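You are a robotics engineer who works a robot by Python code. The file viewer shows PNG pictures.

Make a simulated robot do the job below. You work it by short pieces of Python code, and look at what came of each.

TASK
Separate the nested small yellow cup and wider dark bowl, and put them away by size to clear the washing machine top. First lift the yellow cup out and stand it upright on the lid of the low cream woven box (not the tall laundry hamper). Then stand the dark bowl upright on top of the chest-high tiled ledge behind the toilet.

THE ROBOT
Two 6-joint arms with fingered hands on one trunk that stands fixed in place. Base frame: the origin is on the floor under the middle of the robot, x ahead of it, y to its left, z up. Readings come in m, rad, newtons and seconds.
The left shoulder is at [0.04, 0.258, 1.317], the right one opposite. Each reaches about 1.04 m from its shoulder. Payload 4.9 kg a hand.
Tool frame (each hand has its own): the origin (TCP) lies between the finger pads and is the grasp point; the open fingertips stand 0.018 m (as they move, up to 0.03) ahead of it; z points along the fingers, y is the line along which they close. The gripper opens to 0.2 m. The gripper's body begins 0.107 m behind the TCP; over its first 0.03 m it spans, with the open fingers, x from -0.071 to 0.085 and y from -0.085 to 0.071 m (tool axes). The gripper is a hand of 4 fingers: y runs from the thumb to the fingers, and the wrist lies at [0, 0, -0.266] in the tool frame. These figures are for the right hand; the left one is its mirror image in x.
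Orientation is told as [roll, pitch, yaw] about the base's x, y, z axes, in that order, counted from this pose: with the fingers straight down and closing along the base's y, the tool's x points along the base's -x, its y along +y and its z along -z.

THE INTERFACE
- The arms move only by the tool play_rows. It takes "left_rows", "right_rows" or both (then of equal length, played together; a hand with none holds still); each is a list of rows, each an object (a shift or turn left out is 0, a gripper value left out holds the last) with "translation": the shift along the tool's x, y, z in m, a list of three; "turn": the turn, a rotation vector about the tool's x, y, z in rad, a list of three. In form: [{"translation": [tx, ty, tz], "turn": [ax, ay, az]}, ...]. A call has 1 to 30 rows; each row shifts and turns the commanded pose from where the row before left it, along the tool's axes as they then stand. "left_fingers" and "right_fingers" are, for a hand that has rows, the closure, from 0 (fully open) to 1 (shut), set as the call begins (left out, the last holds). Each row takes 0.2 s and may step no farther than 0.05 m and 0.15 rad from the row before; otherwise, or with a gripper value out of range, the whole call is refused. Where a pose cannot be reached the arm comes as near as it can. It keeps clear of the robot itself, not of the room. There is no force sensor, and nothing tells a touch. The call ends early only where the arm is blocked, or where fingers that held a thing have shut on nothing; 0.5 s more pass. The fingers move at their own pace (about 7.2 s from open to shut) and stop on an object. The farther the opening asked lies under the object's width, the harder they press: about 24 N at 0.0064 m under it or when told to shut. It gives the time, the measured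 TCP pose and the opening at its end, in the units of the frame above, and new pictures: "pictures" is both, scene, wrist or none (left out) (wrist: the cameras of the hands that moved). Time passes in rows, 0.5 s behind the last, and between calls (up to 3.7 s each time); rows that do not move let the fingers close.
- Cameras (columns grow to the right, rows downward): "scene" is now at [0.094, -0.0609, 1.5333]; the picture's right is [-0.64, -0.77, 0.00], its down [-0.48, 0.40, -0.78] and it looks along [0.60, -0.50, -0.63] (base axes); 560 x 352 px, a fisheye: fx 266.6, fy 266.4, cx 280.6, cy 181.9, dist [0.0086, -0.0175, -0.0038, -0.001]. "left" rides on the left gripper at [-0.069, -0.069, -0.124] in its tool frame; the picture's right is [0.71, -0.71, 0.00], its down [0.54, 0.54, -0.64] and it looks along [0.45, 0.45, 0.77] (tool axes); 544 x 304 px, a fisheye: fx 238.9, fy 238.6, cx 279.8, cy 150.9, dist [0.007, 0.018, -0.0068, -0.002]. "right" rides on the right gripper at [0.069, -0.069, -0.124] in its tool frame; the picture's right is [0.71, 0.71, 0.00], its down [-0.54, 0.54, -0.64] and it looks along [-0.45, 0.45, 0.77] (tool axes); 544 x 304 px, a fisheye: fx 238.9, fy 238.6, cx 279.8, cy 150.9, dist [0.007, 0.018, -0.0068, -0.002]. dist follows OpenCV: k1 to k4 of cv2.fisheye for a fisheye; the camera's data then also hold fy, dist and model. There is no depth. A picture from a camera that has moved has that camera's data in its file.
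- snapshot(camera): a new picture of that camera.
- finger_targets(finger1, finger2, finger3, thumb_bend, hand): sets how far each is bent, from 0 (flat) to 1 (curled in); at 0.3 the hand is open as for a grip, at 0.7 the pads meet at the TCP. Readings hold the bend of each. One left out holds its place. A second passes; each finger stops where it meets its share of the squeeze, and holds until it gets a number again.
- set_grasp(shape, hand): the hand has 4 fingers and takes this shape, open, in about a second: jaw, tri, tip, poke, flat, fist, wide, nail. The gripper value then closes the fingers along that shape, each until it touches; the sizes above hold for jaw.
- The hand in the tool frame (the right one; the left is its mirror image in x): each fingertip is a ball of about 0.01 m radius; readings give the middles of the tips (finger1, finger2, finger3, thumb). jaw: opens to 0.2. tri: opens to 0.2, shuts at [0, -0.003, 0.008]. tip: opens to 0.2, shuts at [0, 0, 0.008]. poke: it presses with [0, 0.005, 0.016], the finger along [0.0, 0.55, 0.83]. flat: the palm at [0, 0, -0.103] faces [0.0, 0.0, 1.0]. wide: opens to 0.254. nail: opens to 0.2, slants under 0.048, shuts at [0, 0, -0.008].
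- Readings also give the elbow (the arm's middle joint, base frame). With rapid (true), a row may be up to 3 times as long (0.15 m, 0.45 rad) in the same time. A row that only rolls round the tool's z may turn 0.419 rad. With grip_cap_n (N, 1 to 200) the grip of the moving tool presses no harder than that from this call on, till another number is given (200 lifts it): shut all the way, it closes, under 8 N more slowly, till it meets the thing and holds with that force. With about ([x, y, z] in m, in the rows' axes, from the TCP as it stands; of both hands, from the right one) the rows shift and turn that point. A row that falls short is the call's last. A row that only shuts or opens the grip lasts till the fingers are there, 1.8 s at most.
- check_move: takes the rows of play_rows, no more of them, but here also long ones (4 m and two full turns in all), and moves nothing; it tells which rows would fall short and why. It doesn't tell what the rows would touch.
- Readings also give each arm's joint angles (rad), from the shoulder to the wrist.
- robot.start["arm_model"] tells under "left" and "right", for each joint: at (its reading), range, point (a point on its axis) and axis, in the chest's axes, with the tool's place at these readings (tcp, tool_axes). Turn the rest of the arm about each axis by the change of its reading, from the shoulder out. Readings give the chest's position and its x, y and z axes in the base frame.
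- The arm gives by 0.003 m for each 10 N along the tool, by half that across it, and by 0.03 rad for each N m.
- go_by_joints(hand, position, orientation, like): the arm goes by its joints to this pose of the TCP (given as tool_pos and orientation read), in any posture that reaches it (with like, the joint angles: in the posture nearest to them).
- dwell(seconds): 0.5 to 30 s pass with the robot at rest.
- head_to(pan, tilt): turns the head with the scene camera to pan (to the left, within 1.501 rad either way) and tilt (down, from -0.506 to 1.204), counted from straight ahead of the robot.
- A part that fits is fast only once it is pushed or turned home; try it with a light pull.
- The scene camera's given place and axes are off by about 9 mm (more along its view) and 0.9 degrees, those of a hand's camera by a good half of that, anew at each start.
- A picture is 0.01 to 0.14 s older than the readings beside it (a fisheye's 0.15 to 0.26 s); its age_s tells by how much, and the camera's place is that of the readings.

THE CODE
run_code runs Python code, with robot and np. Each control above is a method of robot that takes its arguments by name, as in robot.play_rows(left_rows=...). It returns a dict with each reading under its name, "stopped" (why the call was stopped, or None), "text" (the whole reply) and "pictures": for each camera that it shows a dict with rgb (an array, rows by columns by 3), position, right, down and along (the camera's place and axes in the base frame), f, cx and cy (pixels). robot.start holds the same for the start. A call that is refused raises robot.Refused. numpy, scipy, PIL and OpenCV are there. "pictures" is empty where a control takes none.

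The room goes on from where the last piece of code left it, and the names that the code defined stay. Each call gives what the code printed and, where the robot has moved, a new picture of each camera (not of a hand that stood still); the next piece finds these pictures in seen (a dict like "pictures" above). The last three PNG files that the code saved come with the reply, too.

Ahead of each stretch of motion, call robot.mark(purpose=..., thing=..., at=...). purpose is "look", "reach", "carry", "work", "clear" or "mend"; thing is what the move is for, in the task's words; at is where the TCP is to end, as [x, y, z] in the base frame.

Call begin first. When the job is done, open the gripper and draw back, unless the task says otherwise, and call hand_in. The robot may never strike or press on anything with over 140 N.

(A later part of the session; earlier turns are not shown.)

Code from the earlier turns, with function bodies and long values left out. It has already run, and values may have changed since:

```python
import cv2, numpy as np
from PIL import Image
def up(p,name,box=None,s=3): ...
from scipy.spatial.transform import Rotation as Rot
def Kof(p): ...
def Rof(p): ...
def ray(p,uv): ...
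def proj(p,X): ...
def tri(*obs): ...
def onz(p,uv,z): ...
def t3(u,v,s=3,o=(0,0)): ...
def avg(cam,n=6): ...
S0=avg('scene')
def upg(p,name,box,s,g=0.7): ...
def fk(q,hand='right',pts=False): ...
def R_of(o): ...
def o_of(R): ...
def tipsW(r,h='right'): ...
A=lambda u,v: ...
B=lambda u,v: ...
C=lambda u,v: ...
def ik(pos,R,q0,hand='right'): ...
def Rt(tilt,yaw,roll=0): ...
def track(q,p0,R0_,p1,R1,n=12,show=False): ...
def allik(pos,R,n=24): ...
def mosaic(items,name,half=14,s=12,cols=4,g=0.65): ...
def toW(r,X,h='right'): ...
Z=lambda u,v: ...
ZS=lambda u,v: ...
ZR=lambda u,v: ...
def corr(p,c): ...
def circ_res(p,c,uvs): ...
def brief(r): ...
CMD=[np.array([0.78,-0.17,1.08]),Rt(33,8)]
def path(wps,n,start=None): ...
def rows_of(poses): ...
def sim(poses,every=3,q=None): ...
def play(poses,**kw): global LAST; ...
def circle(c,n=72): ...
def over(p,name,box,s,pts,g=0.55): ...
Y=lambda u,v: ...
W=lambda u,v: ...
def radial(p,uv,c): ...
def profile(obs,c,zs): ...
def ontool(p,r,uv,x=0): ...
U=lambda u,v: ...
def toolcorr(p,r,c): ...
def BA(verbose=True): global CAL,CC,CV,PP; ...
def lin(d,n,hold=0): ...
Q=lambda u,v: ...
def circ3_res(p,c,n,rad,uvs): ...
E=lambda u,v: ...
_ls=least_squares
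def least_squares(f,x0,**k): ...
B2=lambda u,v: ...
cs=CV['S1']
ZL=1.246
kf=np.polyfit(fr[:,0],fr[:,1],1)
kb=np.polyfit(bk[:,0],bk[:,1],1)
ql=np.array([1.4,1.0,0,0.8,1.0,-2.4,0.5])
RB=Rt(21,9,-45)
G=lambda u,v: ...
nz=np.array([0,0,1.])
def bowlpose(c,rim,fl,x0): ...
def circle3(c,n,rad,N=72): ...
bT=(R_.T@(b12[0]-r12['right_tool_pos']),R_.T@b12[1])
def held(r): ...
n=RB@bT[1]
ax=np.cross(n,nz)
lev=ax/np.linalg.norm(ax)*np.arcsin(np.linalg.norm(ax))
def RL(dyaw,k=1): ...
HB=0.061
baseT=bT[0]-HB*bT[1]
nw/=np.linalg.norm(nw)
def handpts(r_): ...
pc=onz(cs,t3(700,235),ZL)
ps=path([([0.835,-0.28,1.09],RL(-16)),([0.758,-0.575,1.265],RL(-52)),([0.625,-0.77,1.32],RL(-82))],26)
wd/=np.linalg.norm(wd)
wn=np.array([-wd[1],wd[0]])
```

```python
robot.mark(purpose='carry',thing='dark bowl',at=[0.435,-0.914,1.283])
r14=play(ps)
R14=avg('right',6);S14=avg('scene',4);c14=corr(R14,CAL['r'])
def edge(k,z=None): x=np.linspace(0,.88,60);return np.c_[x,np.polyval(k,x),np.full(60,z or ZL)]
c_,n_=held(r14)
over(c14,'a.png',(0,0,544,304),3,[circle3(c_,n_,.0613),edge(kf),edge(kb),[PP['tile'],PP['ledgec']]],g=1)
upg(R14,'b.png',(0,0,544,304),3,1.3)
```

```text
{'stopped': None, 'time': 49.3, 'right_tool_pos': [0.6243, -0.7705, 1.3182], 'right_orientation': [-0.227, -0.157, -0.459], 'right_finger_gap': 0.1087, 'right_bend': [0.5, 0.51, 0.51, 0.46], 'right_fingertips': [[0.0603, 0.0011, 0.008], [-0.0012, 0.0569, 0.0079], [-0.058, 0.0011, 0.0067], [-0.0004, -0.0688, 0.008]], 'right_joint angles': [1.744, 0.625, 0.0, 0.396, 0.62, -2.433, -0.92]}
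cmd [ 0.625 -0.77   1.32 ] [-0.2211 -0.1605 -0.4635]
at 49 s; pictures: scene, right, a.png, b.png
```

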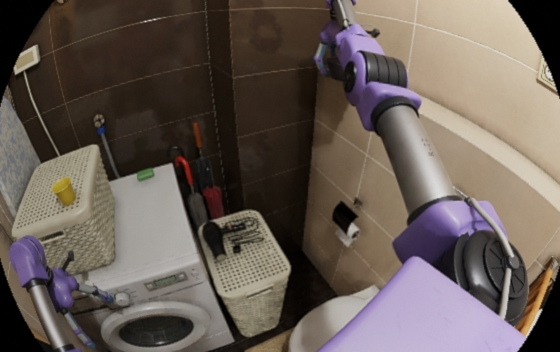

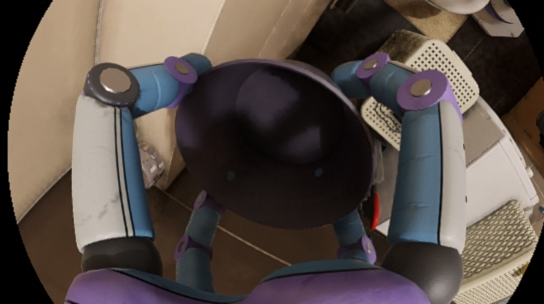

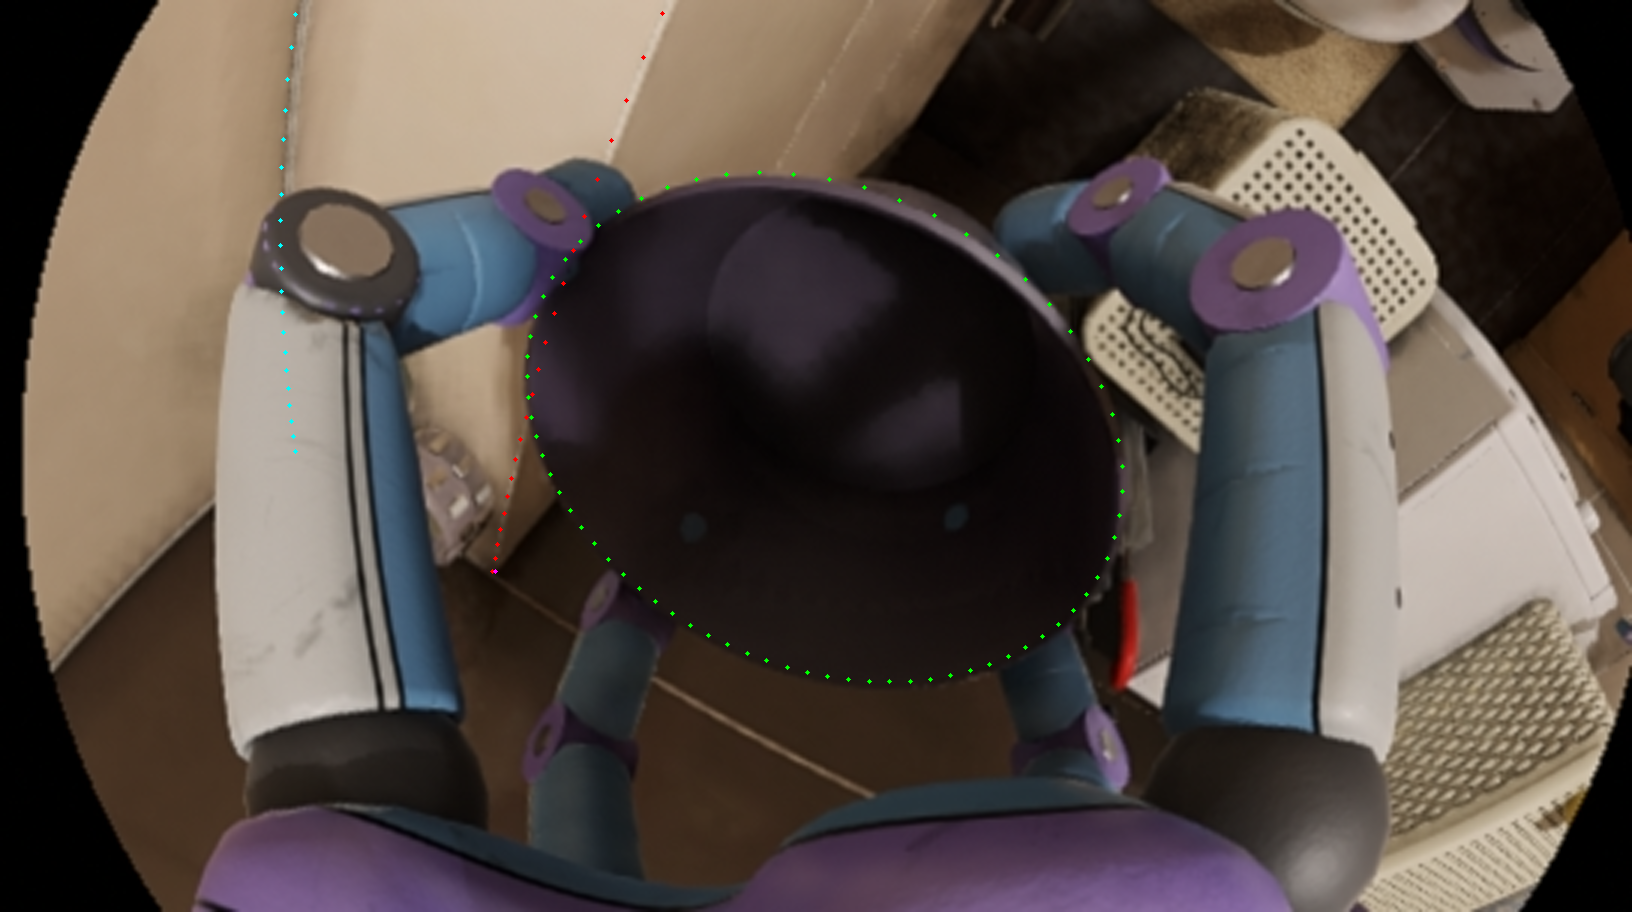

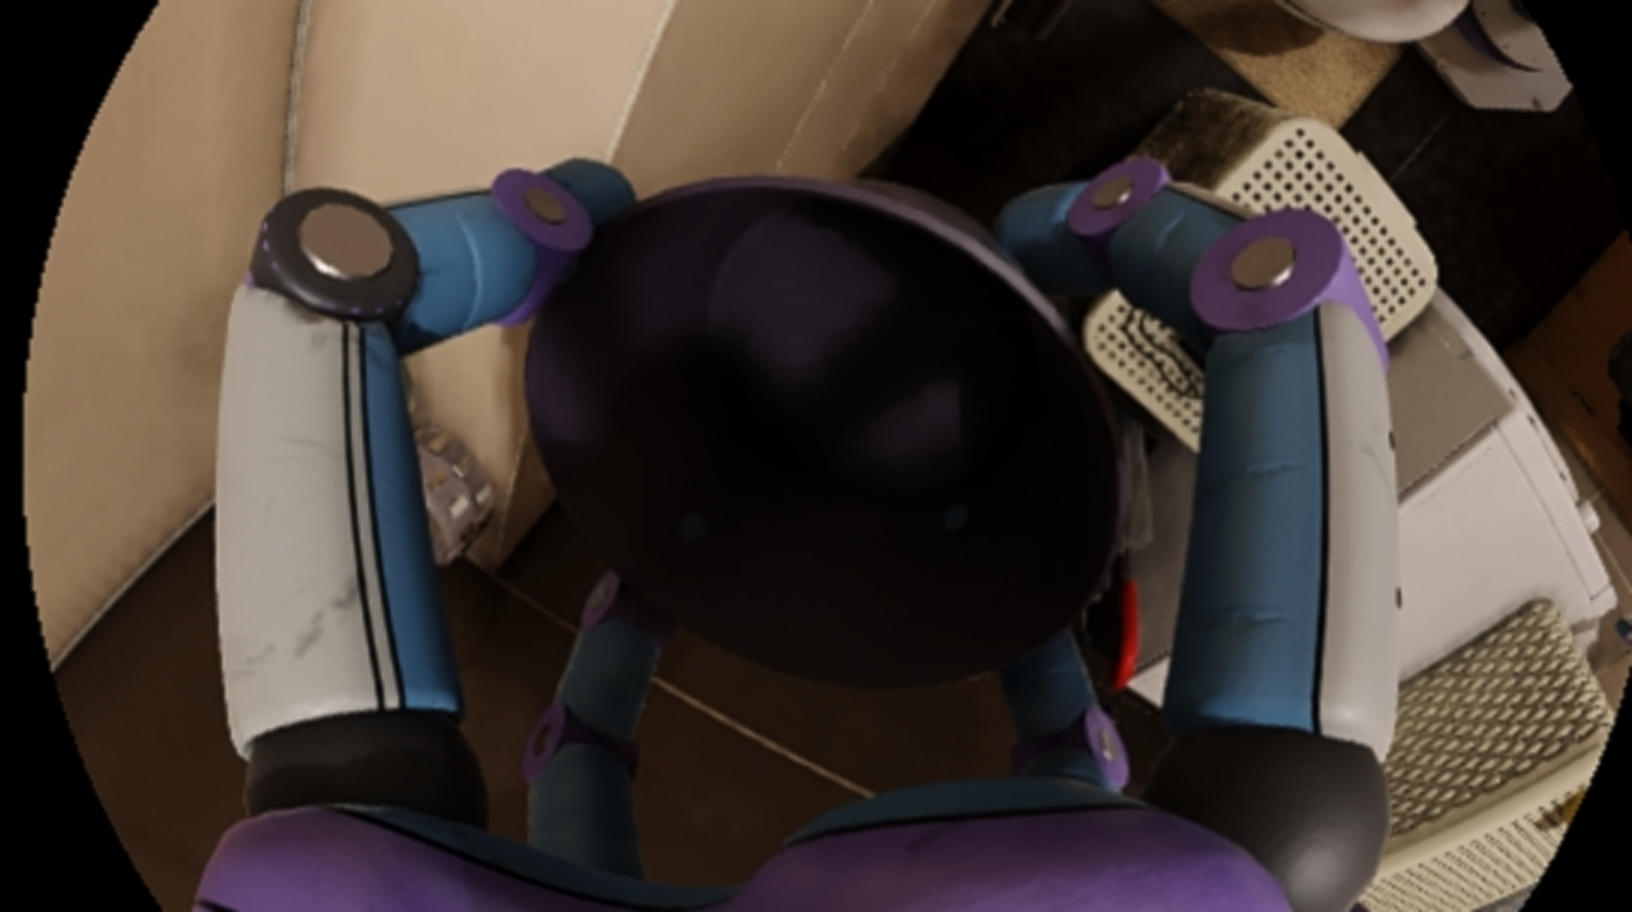

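```python
FRO=[(CV['S1'],[B2(*x) for x in [(108,159),(473,316),(700,425),(900,540),(1100,666),(1325,830),(1550,1025)]]),(CV['R0'],[(55.0,172.3),(48.8,59.0)]),(c14,[t3(*x) for x in [(668,5),(640,72),(615,145),(522,452),(497,568)]])]
BKO=[(CV['S1'],[B2(*x) for x in [(380,184),(627,283),(800,368),(1000,477),(1200,600),(1375,725)]]),(c14,[t3(*x) for x in [(303,10),(294,90),(290,180)]])]
def line_res(p,k,b,z,uvs):
    nn=np.cross([1,k,0],np.array([0,b,z])-p['position']);nn/=np.linalg.norm(nn);return np.array([ray(p,u)@nn*p['f'] for u in uvs])
def fitledge():
    s=_ls(lambda x:np.concatenate([line_res(p,x[0],x[1],x[3],u) for p,u in FRO]+[line_res(p,x[0],x[2],x[3],u) for p,u in BKO]),[-.19,-.759,-.927,1.246]);print(s.x,s.fun.round(1),'depth',(s.x[1]-s.x[2])/np.hypot(1,s.x[0]),'front at .435',s.x[0]*.435+s.x[1]);return s.x
LG=fitledge();kf=LG[[0,1]];kb=LG[[0,2]];ZL=LG[3]
RF=RL(-106);x=0.432;bpos=np.array([x,np.polyval(kf,x)-0.073,ZL]);pF=bpos-RF@baseT
print(pF,'wall clearance',((pF+handpts(.082)@RF.T-[x,np.polyval(kb,x),0])@nw).min()-.013)
ps=path([([0.52,-0.858,1.314],RL(-96)),(pF+[0,0,0.018],RF)],11);sim(ps,2)
print(robot.check_move(right_rows=rows_of(ps))['text'][:300])
```

```text
[-0.1834 -0.7596 -0.9256  1.2462] [-0.2  0.2 -0.4  0.1  0.1  0.4  0.2 -0.1  0.4 -0.4 -0.4  0.5  0.2  0.1
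 -0.2 -0.8 -0.4 -0.1  0.   0.3 -0.1 -0.   0.4] depth 0.1632754401984867 front at .435 -0.8393969851221703
[ 0.4336 -0.9121  1.2823] wall clearance 0.01678525769479426
0 [ 0.6179 -0.7765  1.3198] [ 1.75  0.64  0.    0.39  0.62 -2.43 -0.91] 0.0
2 [ 0.5884 -0.8029  1.319 ] [ 1.72  0.69  0.    0.45  0.66 -2.49 -0.86] 0.0
4 [ 0.5458 -0.8386  1.3165] [ 1.7   0.76  0.    0.49  0.7  -2.54 -0.8 ] 0.0
6 [ 0.4982 -0.8728  1.3111] [ 1.66  0.84  0.    0.54  0.77 -2.6  -0.72] 0.0
8 [ 0.4565 -0.8987  1.3043] [ 1.61  0.91  0.    0.59  0.84 -2.65 -0.66] 0.0
10 [ 0.4336 -0.9121  1.3003] [ 1.59  0.95  0.    0.61  0.88 -2.67 -0.63] 0.0
every row is in reach
right fingertips at the last pose, as now bent (base frame): [[0.395, -0.867, 1.282], [0.477, -0.881, 1.281], [0.469, -0.957, 1.302], [0.378, -0.955, 1.307]]
at 49 s; pictures: scene
```

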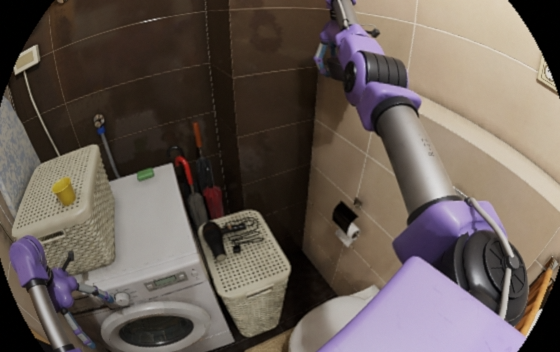

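```python
robot.mark(purpose='carry',thing='dark bowl',at=pF.tolist())
r15=play(ps)
R15=avg('right',6);S15=avg('scene',4);c15=corr(R15,CAL['r'])
c_,n_=held(r15)
over(c15,'a.png',(0,0,544,304),3,[circle3(c_,n_,.0613),edge(kf),edge(kb),[PP['tile'],PP['ledgec']]],g=1)
upg(R15,'b.png',(130,20,430,250),4,0.5)
over(corr(S15,CAL['s']),'c.png',(350,40,470,150),9,[circle3(c_,n_,.0613,24),circle3(c_-HB*n_,n_,.045,24)],g=1)
```

```text
{'stopped': None, 'time': 51.9, 'right_tool_pos': [0.4327, -0.9132, 1.2983], 'right_orientation': [-0.225, -0.161, -0.882], 'right_finger_gap': 0.1087, 'right_bend': [0.5, 0.51, 0.51, 0.46], 'right_fingertips': [[0.0603, 0.0011, 0.008], [-0.0004, 0.0563, 0.0068], [-0.0576, 0.0005, 0.008], [-0.0004, -0.0688, 0.008]], 'right_joint angles': [1.574, 0.956, 0.0, 0.616, 0.885, -2.67, -0.625]}
cmd [ 0.4336 -0.9121  1.3003] [-0.2211 -0.1605 -0.8823]
at 52 s; pictures: scene, right, a.png, b.png, c.png
```

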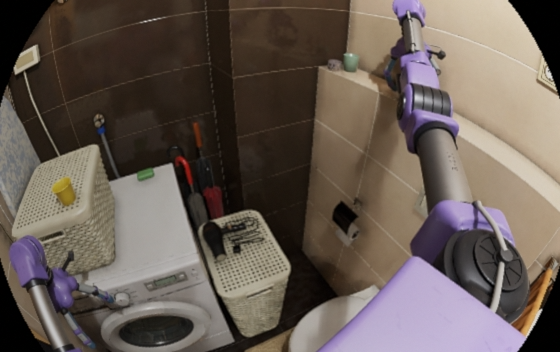

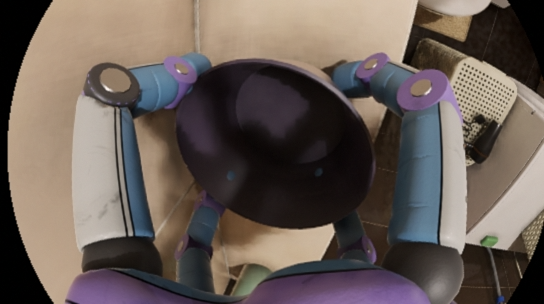

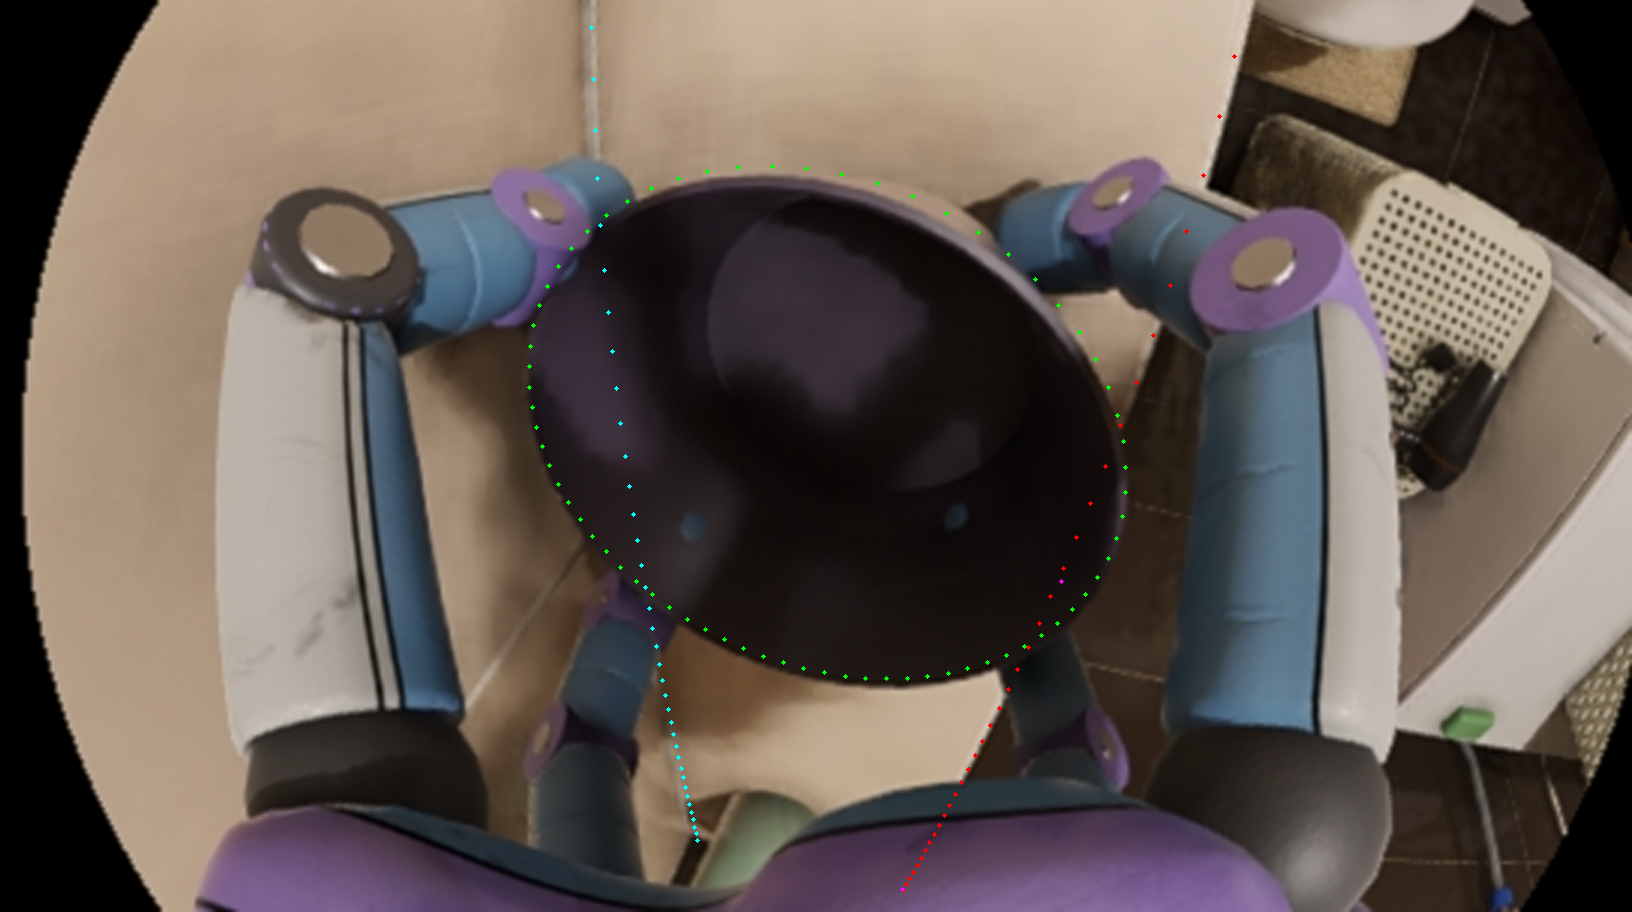

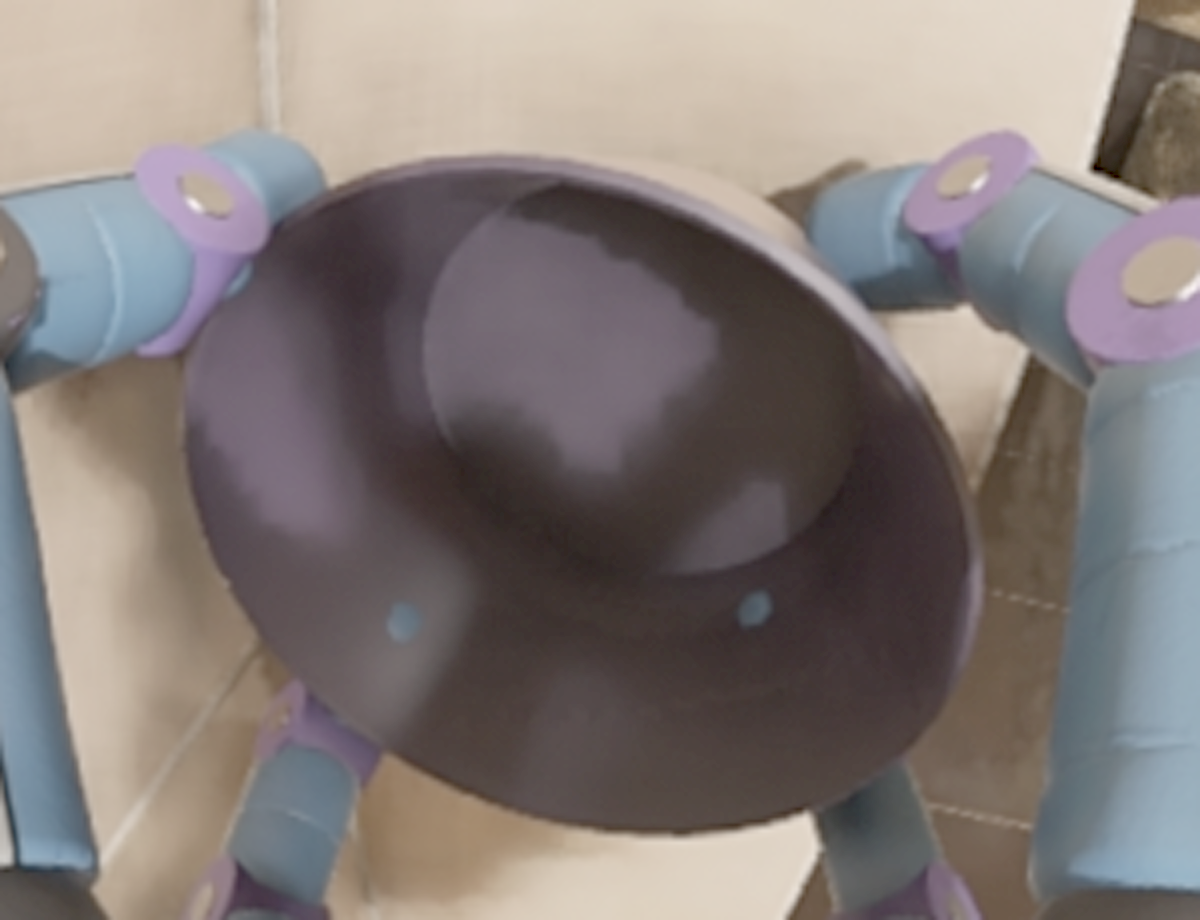

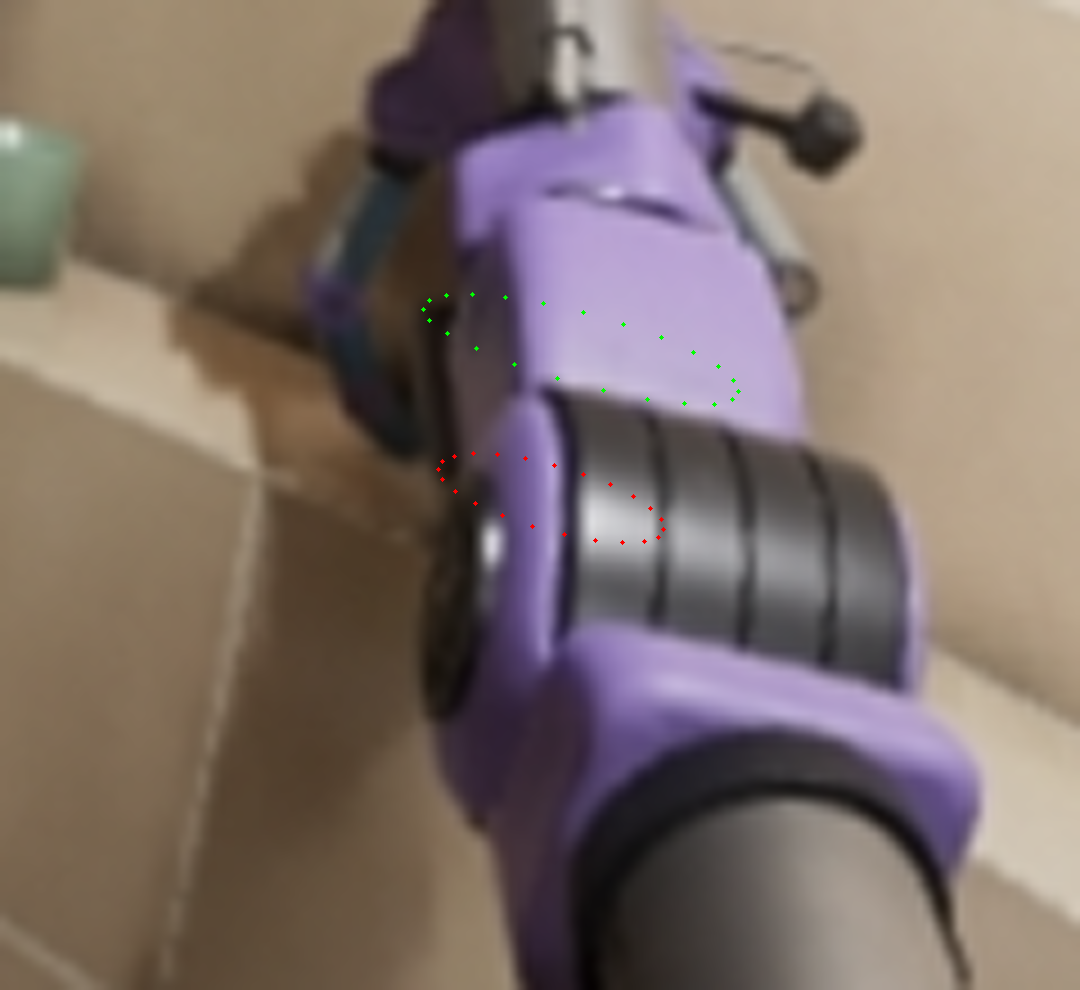

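```python
FRO.append((c15,[G(*x) for x in [(1134,10),(1114,90),(1093,170),(1025,365),(985,470),(815,845),(788,910)]]))
BKO.append((c15,[G(*x) for x in [(266,10),(269,70),(272,122),(372,900)]]))
LG=fitledge();print('base now',toW(r15,baseT))
dz=toW(r15,baseT)[2]-LG[3];print(dz)
r16=play(path([(CMD[0]+[0,0,-(dz+0.003)],RF)],6))
R16=avg('right',6);upg(R16,'a.png',(130,20,430,250),4,0.5)
a=cv2.cvtColor(R15['rgb'],cv2.COLOR_RGB2GRAY);b=cv2.cvtColor(R16['rgb'],cv2.COLOR_RGB2GRAY)
upg({'rgb':np.dstack([a,b,b])},'b.png',(130,20,430,250),4,0.5)
```

```text
[-0.1889 -0.7559 -0.9239  1.2466] [-0.   0.2 -0.5 -0.1 -0.1 -0.  -0.3  0.2  0.2 -0.9 -0.8  0.3  0.6  0.7
  0.3  0.6  1.1 -0.  -0.4 -1.7 -0.4  0.  -0.7 -0.3 -0.   0.   0.2  0.7
  0.8  1.3 -0.5 -0.3 -0.1 -0.4] depth 0.1650889594623507 front at .435 -0.8380409427696652
base now [ 0.431  -0.913   1.2622]
0.01566833590140737
{'stopped': None, 'time': 53.6, 'right_tool_pos': [0.4329, -0.9108, 1.2851], 'right_orientation': [-0.213, -0.16, -0.884], 'right_finger_gap': 0.1087, 'right_bend': [0.51, 0.52, 0.51, 0.46], 'right_fingertips': [[0.0588, 0.0003, 0.007], [-0.0019, 0.0548, 0.0061], [-0.0576, 0.0005, 0.008], [-0.0004, -0.0688, 0.008]], 'right_joint angles': [1.494, 0.983, 0.0, 0.674, 1.019, -2.721, -0.553]}
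cmd [ 0.4336 -0.9121  1.2816] [-0.2211 -0.1605 -0.8823]
at 54 s; pictures: scene, right, a.png, b.png
```

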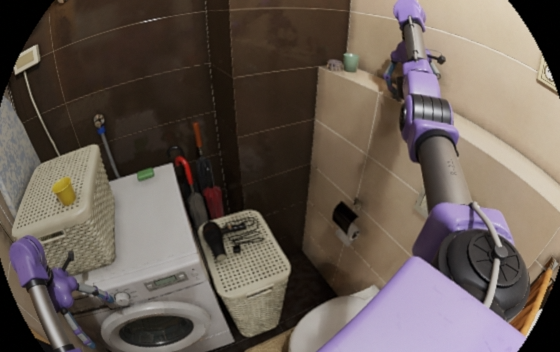

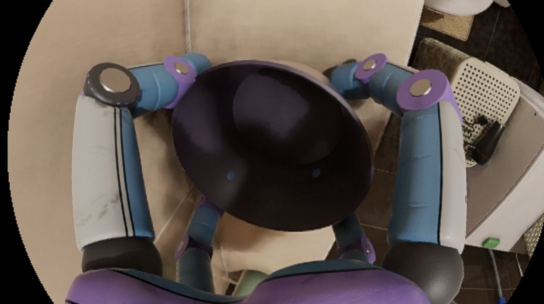

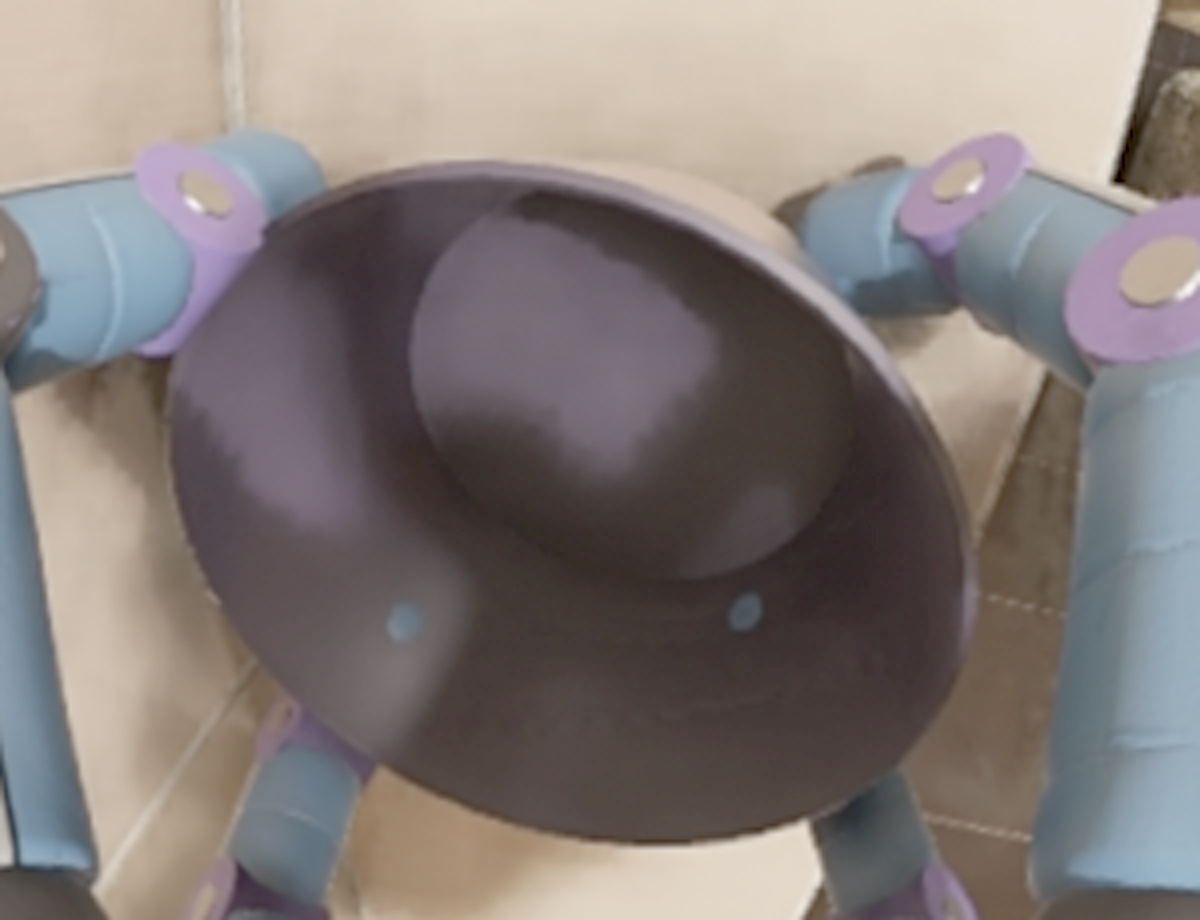

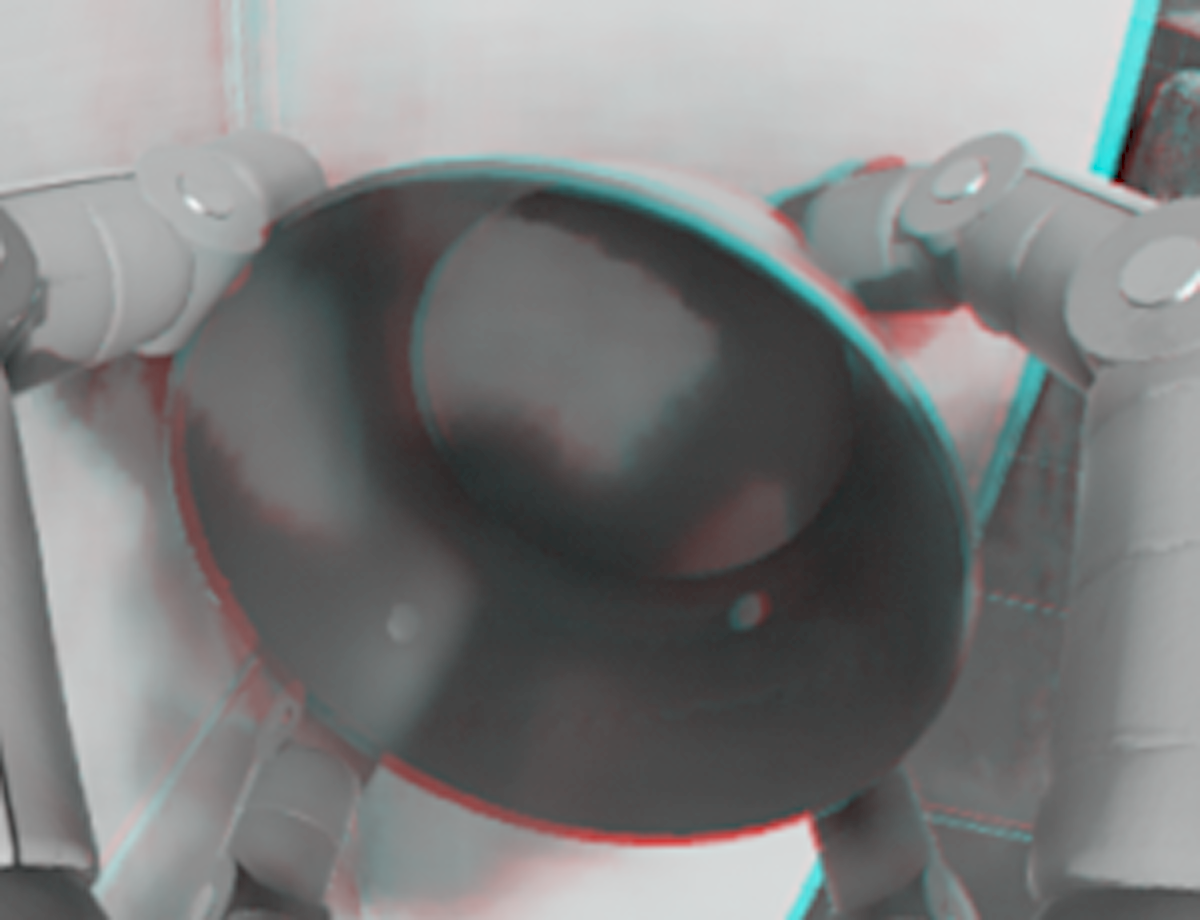

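```python
robot.mark(purpose='clear',thing='dark bowl',at=[0.45,-0.76,1.39])
r17=play(lin([0,0,0.003],1,1),right_fingers=0.29)
R17=avg('right',6);c17=corr(R17,CAL['r']);upg(R17,'a.png',(130,20,430,250),4,0.5)
bc=toW(r16,bT[0]);print(bc,tipsW(r17))
def more(R_,deg,yaw=0):
    a=np.cross(-nz,R_[:,2]);a/=np.linalg.norm(a);return Rot.from_euler('z',yaw,degrees=True).as_matrix()@Rot.from_rotvec(a*np.radians(deg)).as_matrix()@R_
p_=CMD[0]
ps=path([(p_-0.04*RF[:,2],RF),(p_+[0.008,0.04,0.075],more(RF,6,2)),(p_+[0.04,0.16,0.09],more(RF,22,12))],12);sim(ps,1)
for p,R_ in ps:
    T=p+handpts(.081)@R_.T;rad=np.linalg.norm(T[:,:2]-bc[:2],axis=1)
    print(round(np.hypot(rad-.0615,T[:,2]-bc[2]).min()-.01,4),round(((T-[0,LG[2],0])@nw).min()-.013,3),end='; ')
print(robot.check_move(right_rows=rows_of(ps))['text'][:300])
```

```text
{'stopped': None, 'time': 54.6, 'right_tool_pos': [0.4299, -0.9133, 1.2871], 'right_orientation': [-0.213, -0.163, -0.886], 'right_finger_gap': 0.1378, 'right_bend': [0.42, 0.45, 0.42, 0.42], 'right_fingertips': [[0.0801, -0.0001, 0.0078], [-0.0018, 0.0721, 0.0077], [-0.0796, 0.0008, 0.0079], [0.0002, -0.0833, 0.0081]], 'right_joint angles': [1.506, 0.981, 0.0, 0.665, 0.998, -2.709, -0.569]}
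cmd [ 0.4336 -0.9121  1.2846] [-0.2211 -0.1605 -0.8823]
[ 0.4311 -0.9107  1.31  ] [[ 0.3793 -0.8541  1.2666]
 [ 0.4867 -0.874   1.2649]
 [ 0.4797 -0.9757  1.2922]
 [ 0.3644 -0.9645  1.2966]]
0 [ 0.4343 -0.9101  1.2939] [ 1.54  0.96  0.    0.65  0.95 -2.7  -0.58] 0.0
1 [ 0.4354 -0.9063  1.3095] [ 1.6   0.94  0.    0.61  0.9  -2.71 -0.59] 0.0
2 [ 0.4369 -0.8995  1.3282] [ 1.64  0.92  0.    0.62  0.89 -2.76 -0.56] 0.0
3 [ 0.4388 -0.8879  1.3458] [ 1.62  0.9   0.    0.69  0.96 -2.86 -0.49] 0.0029
4 [ 0.4417 -0.8717  1.3599] [ 1.63  0.87  0.    0.71  0.9  -2.86 -0.51] 0.0136
5 [ 0.4459 -0.8524  1.3696] [ 1.61  0.84  0.    0.76  0.87 -2.86 -0.54] 0.0266
6 [ 0.4511 -0.8314  1.3751] [ 1.57  0.81  0.    0.82  0.85 -2.86 -0.55] 0.0402
7 [ 0.4569 -0.81    1.3772] [ 1.51  0.79  0.    0.91  0.84 -2.86 -0.57] 0.0527
8 [ 0.4626 -0.79    1.3772] [ 1.44  0.77  0.    1.    0.85 -2.86 -0.57] 0.063
9 [ 0.4676 -0.7727  1.3762] [ 1.37  0.76  0.    1.1   0.85 -2.86 -0.57] 0.0704
10 [ 0.4714 -0.7597  1.3753] [ 1.31  0.75  0.    1.17  0.85 -2.86 -0.57] 0.075
11 [ 0.4736 -0.7521  1.3746] [ 1.28  0.74  0.    1.22  0.85 -2.86 -0.57] 0.0772
0.0077 0.02; 0.0063 0.024; 0.0128 0.03; 0.0231 0.042; 0.0391 0.058; 0.055 0.077; 0.0704 0.099; 0.0818 0.12; 0.0861 0.141; 0.09 0.159; 0.0942 0.173; 0.0973 0.181; right hand would fall short: row 4, 5, 6, 7, 8, 9, 10, 11, 12 (row 4: joint 5 at its end (1 is at the shoulder); short by 0.009 m and 0.017 rad; another posture of the arm reaches the last pose)
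right fingertips at the last pose, as now bent (base frame): [[0.41, -0.716, 1.339], [0.52, -0.713, 1.334
at 55 s; pictures: scene, right, a.png
```

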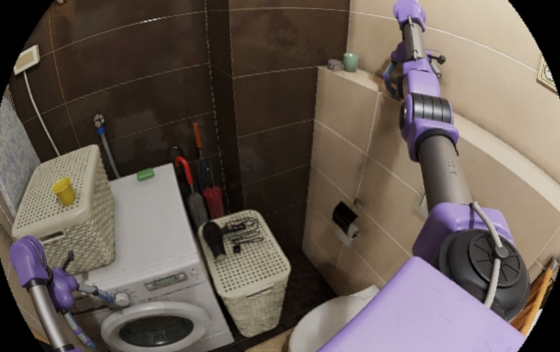

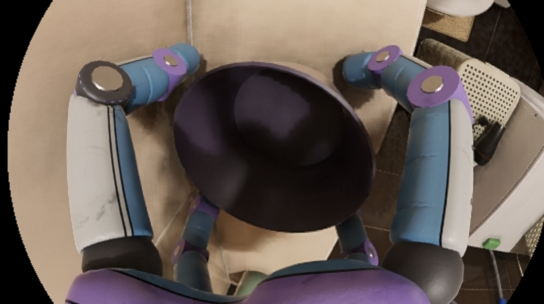

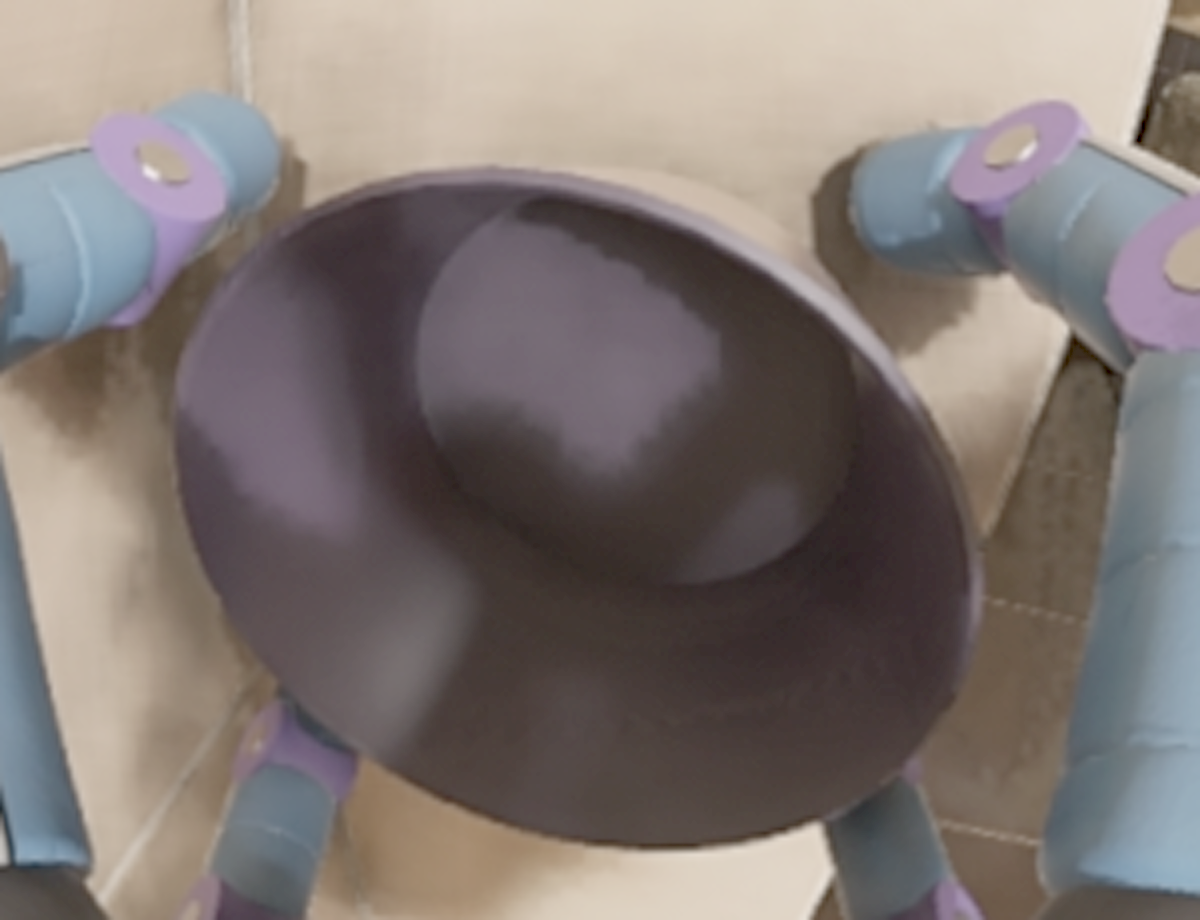

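```python
rim17=[G(*x) for x in [(174,420),(195,325),(260,240),(360,186),(490,166),(925,405),(965,490),(983,585),(960,700),(890,785),(780,835),(660,849),(520,828),(390,772),(280,682),(205,560)]]
fl17=[G(*x) for x in [(500,212),(440,272),(416,360),(432,435),(490,510),(680,585),(760,568),(825,515)]]
bc,bn=bowlpose(c17,rim17,fl17,bc);print('from front edge',(np.array([0,LG[1],0])-bc)@nw)
ps=path([(p_-0.04*RF[:,2],RF),(p_+[0.025,0.022,0.08],more(RF,4,3)),([0.60,-0.78,1.385],more(RF,8,26)),([0.68,-0.67,1.37],more(RF,8,42))],17);sim(ps,2)
for i,(p,R_) in enumerate(ps[:9]):
    T=p+handpts(min(.11,.078+.0028*i))@R_.T;rad=np.linalg.norm(T[:,:2]-bc[:2],axis=1)
    print(round(np.hypot(rad-.0615,T[:,2]-bc[2]).min()-.01,4),round(((T-[0,LG[2],0])@nw).min()-.013,3),end='; ')
print(robot.check_move(right_rows=rows_of(ps))['text'][:300],max(np.linalg.norm(r_['translation']) for r_ in rows_of(ps)))
```

```text
rim [ 0.43   -0.9113  1.3165] axis [-0.0029 -0.0102  0.9999] tilt 0.6 0.49
from front edge 0.07358268427014157
0 [ 0.4338 -0.9092  1.2953] [ 1.54  0.96  0.    0.65  0.96 -2.72 -0.57] 0.0
2 [ 0.4391 -0.8994  1.3328] [ 1.67  0.91  0.    0.59  0.83 -2.73 -0.6 ] 0.0
4 [ 0.4661 -0.8865  1.3717] [ 1.79  0.82  0.    0.52  0.58 -2.59 -0.76] 0.0
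6 [ 0.511  -0.8585  1.3915] [ 1.84  0.75  0.    0.47  0.5  -2.52 -0.88] 0.0
8 [ 0.5636 -0.816   1.3912] [ 1.76  0.68  0.    0.56  0.6  -2.56 -0.9 ] 0.0
10 [ 0.6107 -0.7679  1.3829] [ 1.67  0.61  0.    0.67  0.72 -2.62 -0.9 ] 0.0
12 [ 0.6448 -0.7235  1.3765] [ 1.62  0.56  0.    0.74  0.82 -2.67 -0.88] 0.0
14 [ 0.6678 -0.689   1.3722] [ 1.58  0.52  0.    0.79  0.88 -2.71 -0.88] 0.0
16 [ 0.68 -0.67  1.37] [ 1.57  0.49  0.    0.81  0.91 -2.72 -0.88] 0.0
0.007 0.023; 0.0025 0.025; 0.0145 0.029; 0.0185 0.033; 0.03 0.04; 0.0428 0.05; 0.0553 0.065; 0.0698 0.084; 0.0876 0.106; every row is in reach
right fingertips at the last pose, as now bent (base frame): [[0.603, -0.663, 1.344], [0.697, -0.605, 1.34], [0.758, -0.682, 1.381], [0.664, -0.75, 1.39]] 0.03494192340364458
at 55 s; pictures: scene
```

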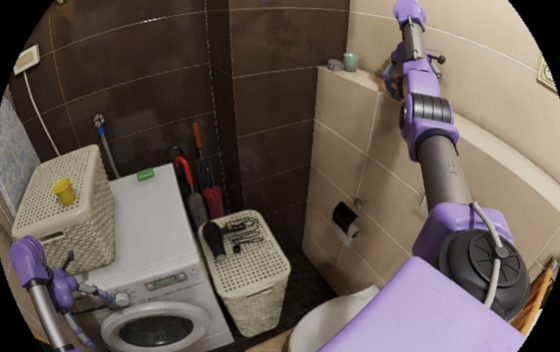

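```python
ps=path([(p_+[0.001,0.005,0.045],RF),(p_+[0.025,0.02,0.083],more(RF,4,3)),([0.60,-0.78,1.385],more(RF,8,26)),([0.68,-0.67,1.37],more(RF,8,42))],18,start=[p_+[0,0,0.005],RF])
ps=[(p_+[0,0,0.002],RF),(p_+[0,0,0.005],RF)]+ps
cl=[]
for i,(p,R_) in enumerate(ps[:10]):
    T=p+handpts(min(.11,.078+.0028*i))@R_.T;rad=np.linalg.norm(T[:,:2]-bc[:2],axis=1)
    cl.append((np.hypot(rad-.0615,T[:,2]-bc[2]).min()-.01,((T-[0,LG[2],0])@nw).min()-.013))
cl=np.array(cl);print(cl.T)
ck=robot.check_move(right_rows=rows_of(ps))['text'];print(ck[:100])
if ck.startswith('every') and cl[:,0].min()>.004 and cl[:,1].min()>.012:
    robot.mark(purpose='clear',thing='dark bowl',at=[0.68,-0.67,1.37])
    r18=play(ps,right_fingers=0.0)
    S18=avg('scene',6);upg(S18,'a.png',(0,0,560,352),3,1)
    Image.fromarray(np.hstack([cv2.resize(S18['rgb'][a:a+80,b:b+80],None,fx=9,fy=9,interpolation=cv2.INTER_CUBIC) for a,b in [(155,25),(55,370)]])).save('b.png')
    a=cv2.cvtColor(S0['rgb'],cv2.COLOR_RGB2GRAY);b=cv2.cvtColor(S18['rgb'],cv2.COLOR_RGB2GRAY)
    upg({'rgb':np.dstack([a,b,b])},'c.png',(0,0,560,352),3,0.8)
```

```text
[[0.0052 0.0089 0.0102 0.0135 0.016  0.0206 0.0307 0.0425 0.0541 0.0664]
 [0.0197 0.0177 0.0165 0.0163 0.0179 0.0229 0.0316 0.042  0.0555 0.0719]]
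every row is in reach
right fingertips at the last pose, as now bent (base frame): [[0.604, -0.663, 
{'stopped': None, 'time': 59.1, 'right_tool_pos': [0.6792, -0.6696, 1.3688], 'right_orientation': [-0.335, -0.242, -0.131], 'right_finger_gap': 0.1996, 'right_bend': [0.3, 0.3, 0.3, 0.3], 'right_fingertips': [[0.1085, 0.0002, 0.008], [0.0005, 0.1095, 0.0079], [-0.1102, -0.0006, 0.0081], [0.0006, -0.1101, 0.0083]], 'right_joint angles': [1.566, 0.492, 0.0, 0.813, 0.922, -2.73, -0.869]}
cmd [ 0.68 -0.67  1.37] [-0.3381 -0.2402 -0.126 ]
at 59 s; pictures: scene, right, a.png, b.png, c.png
```

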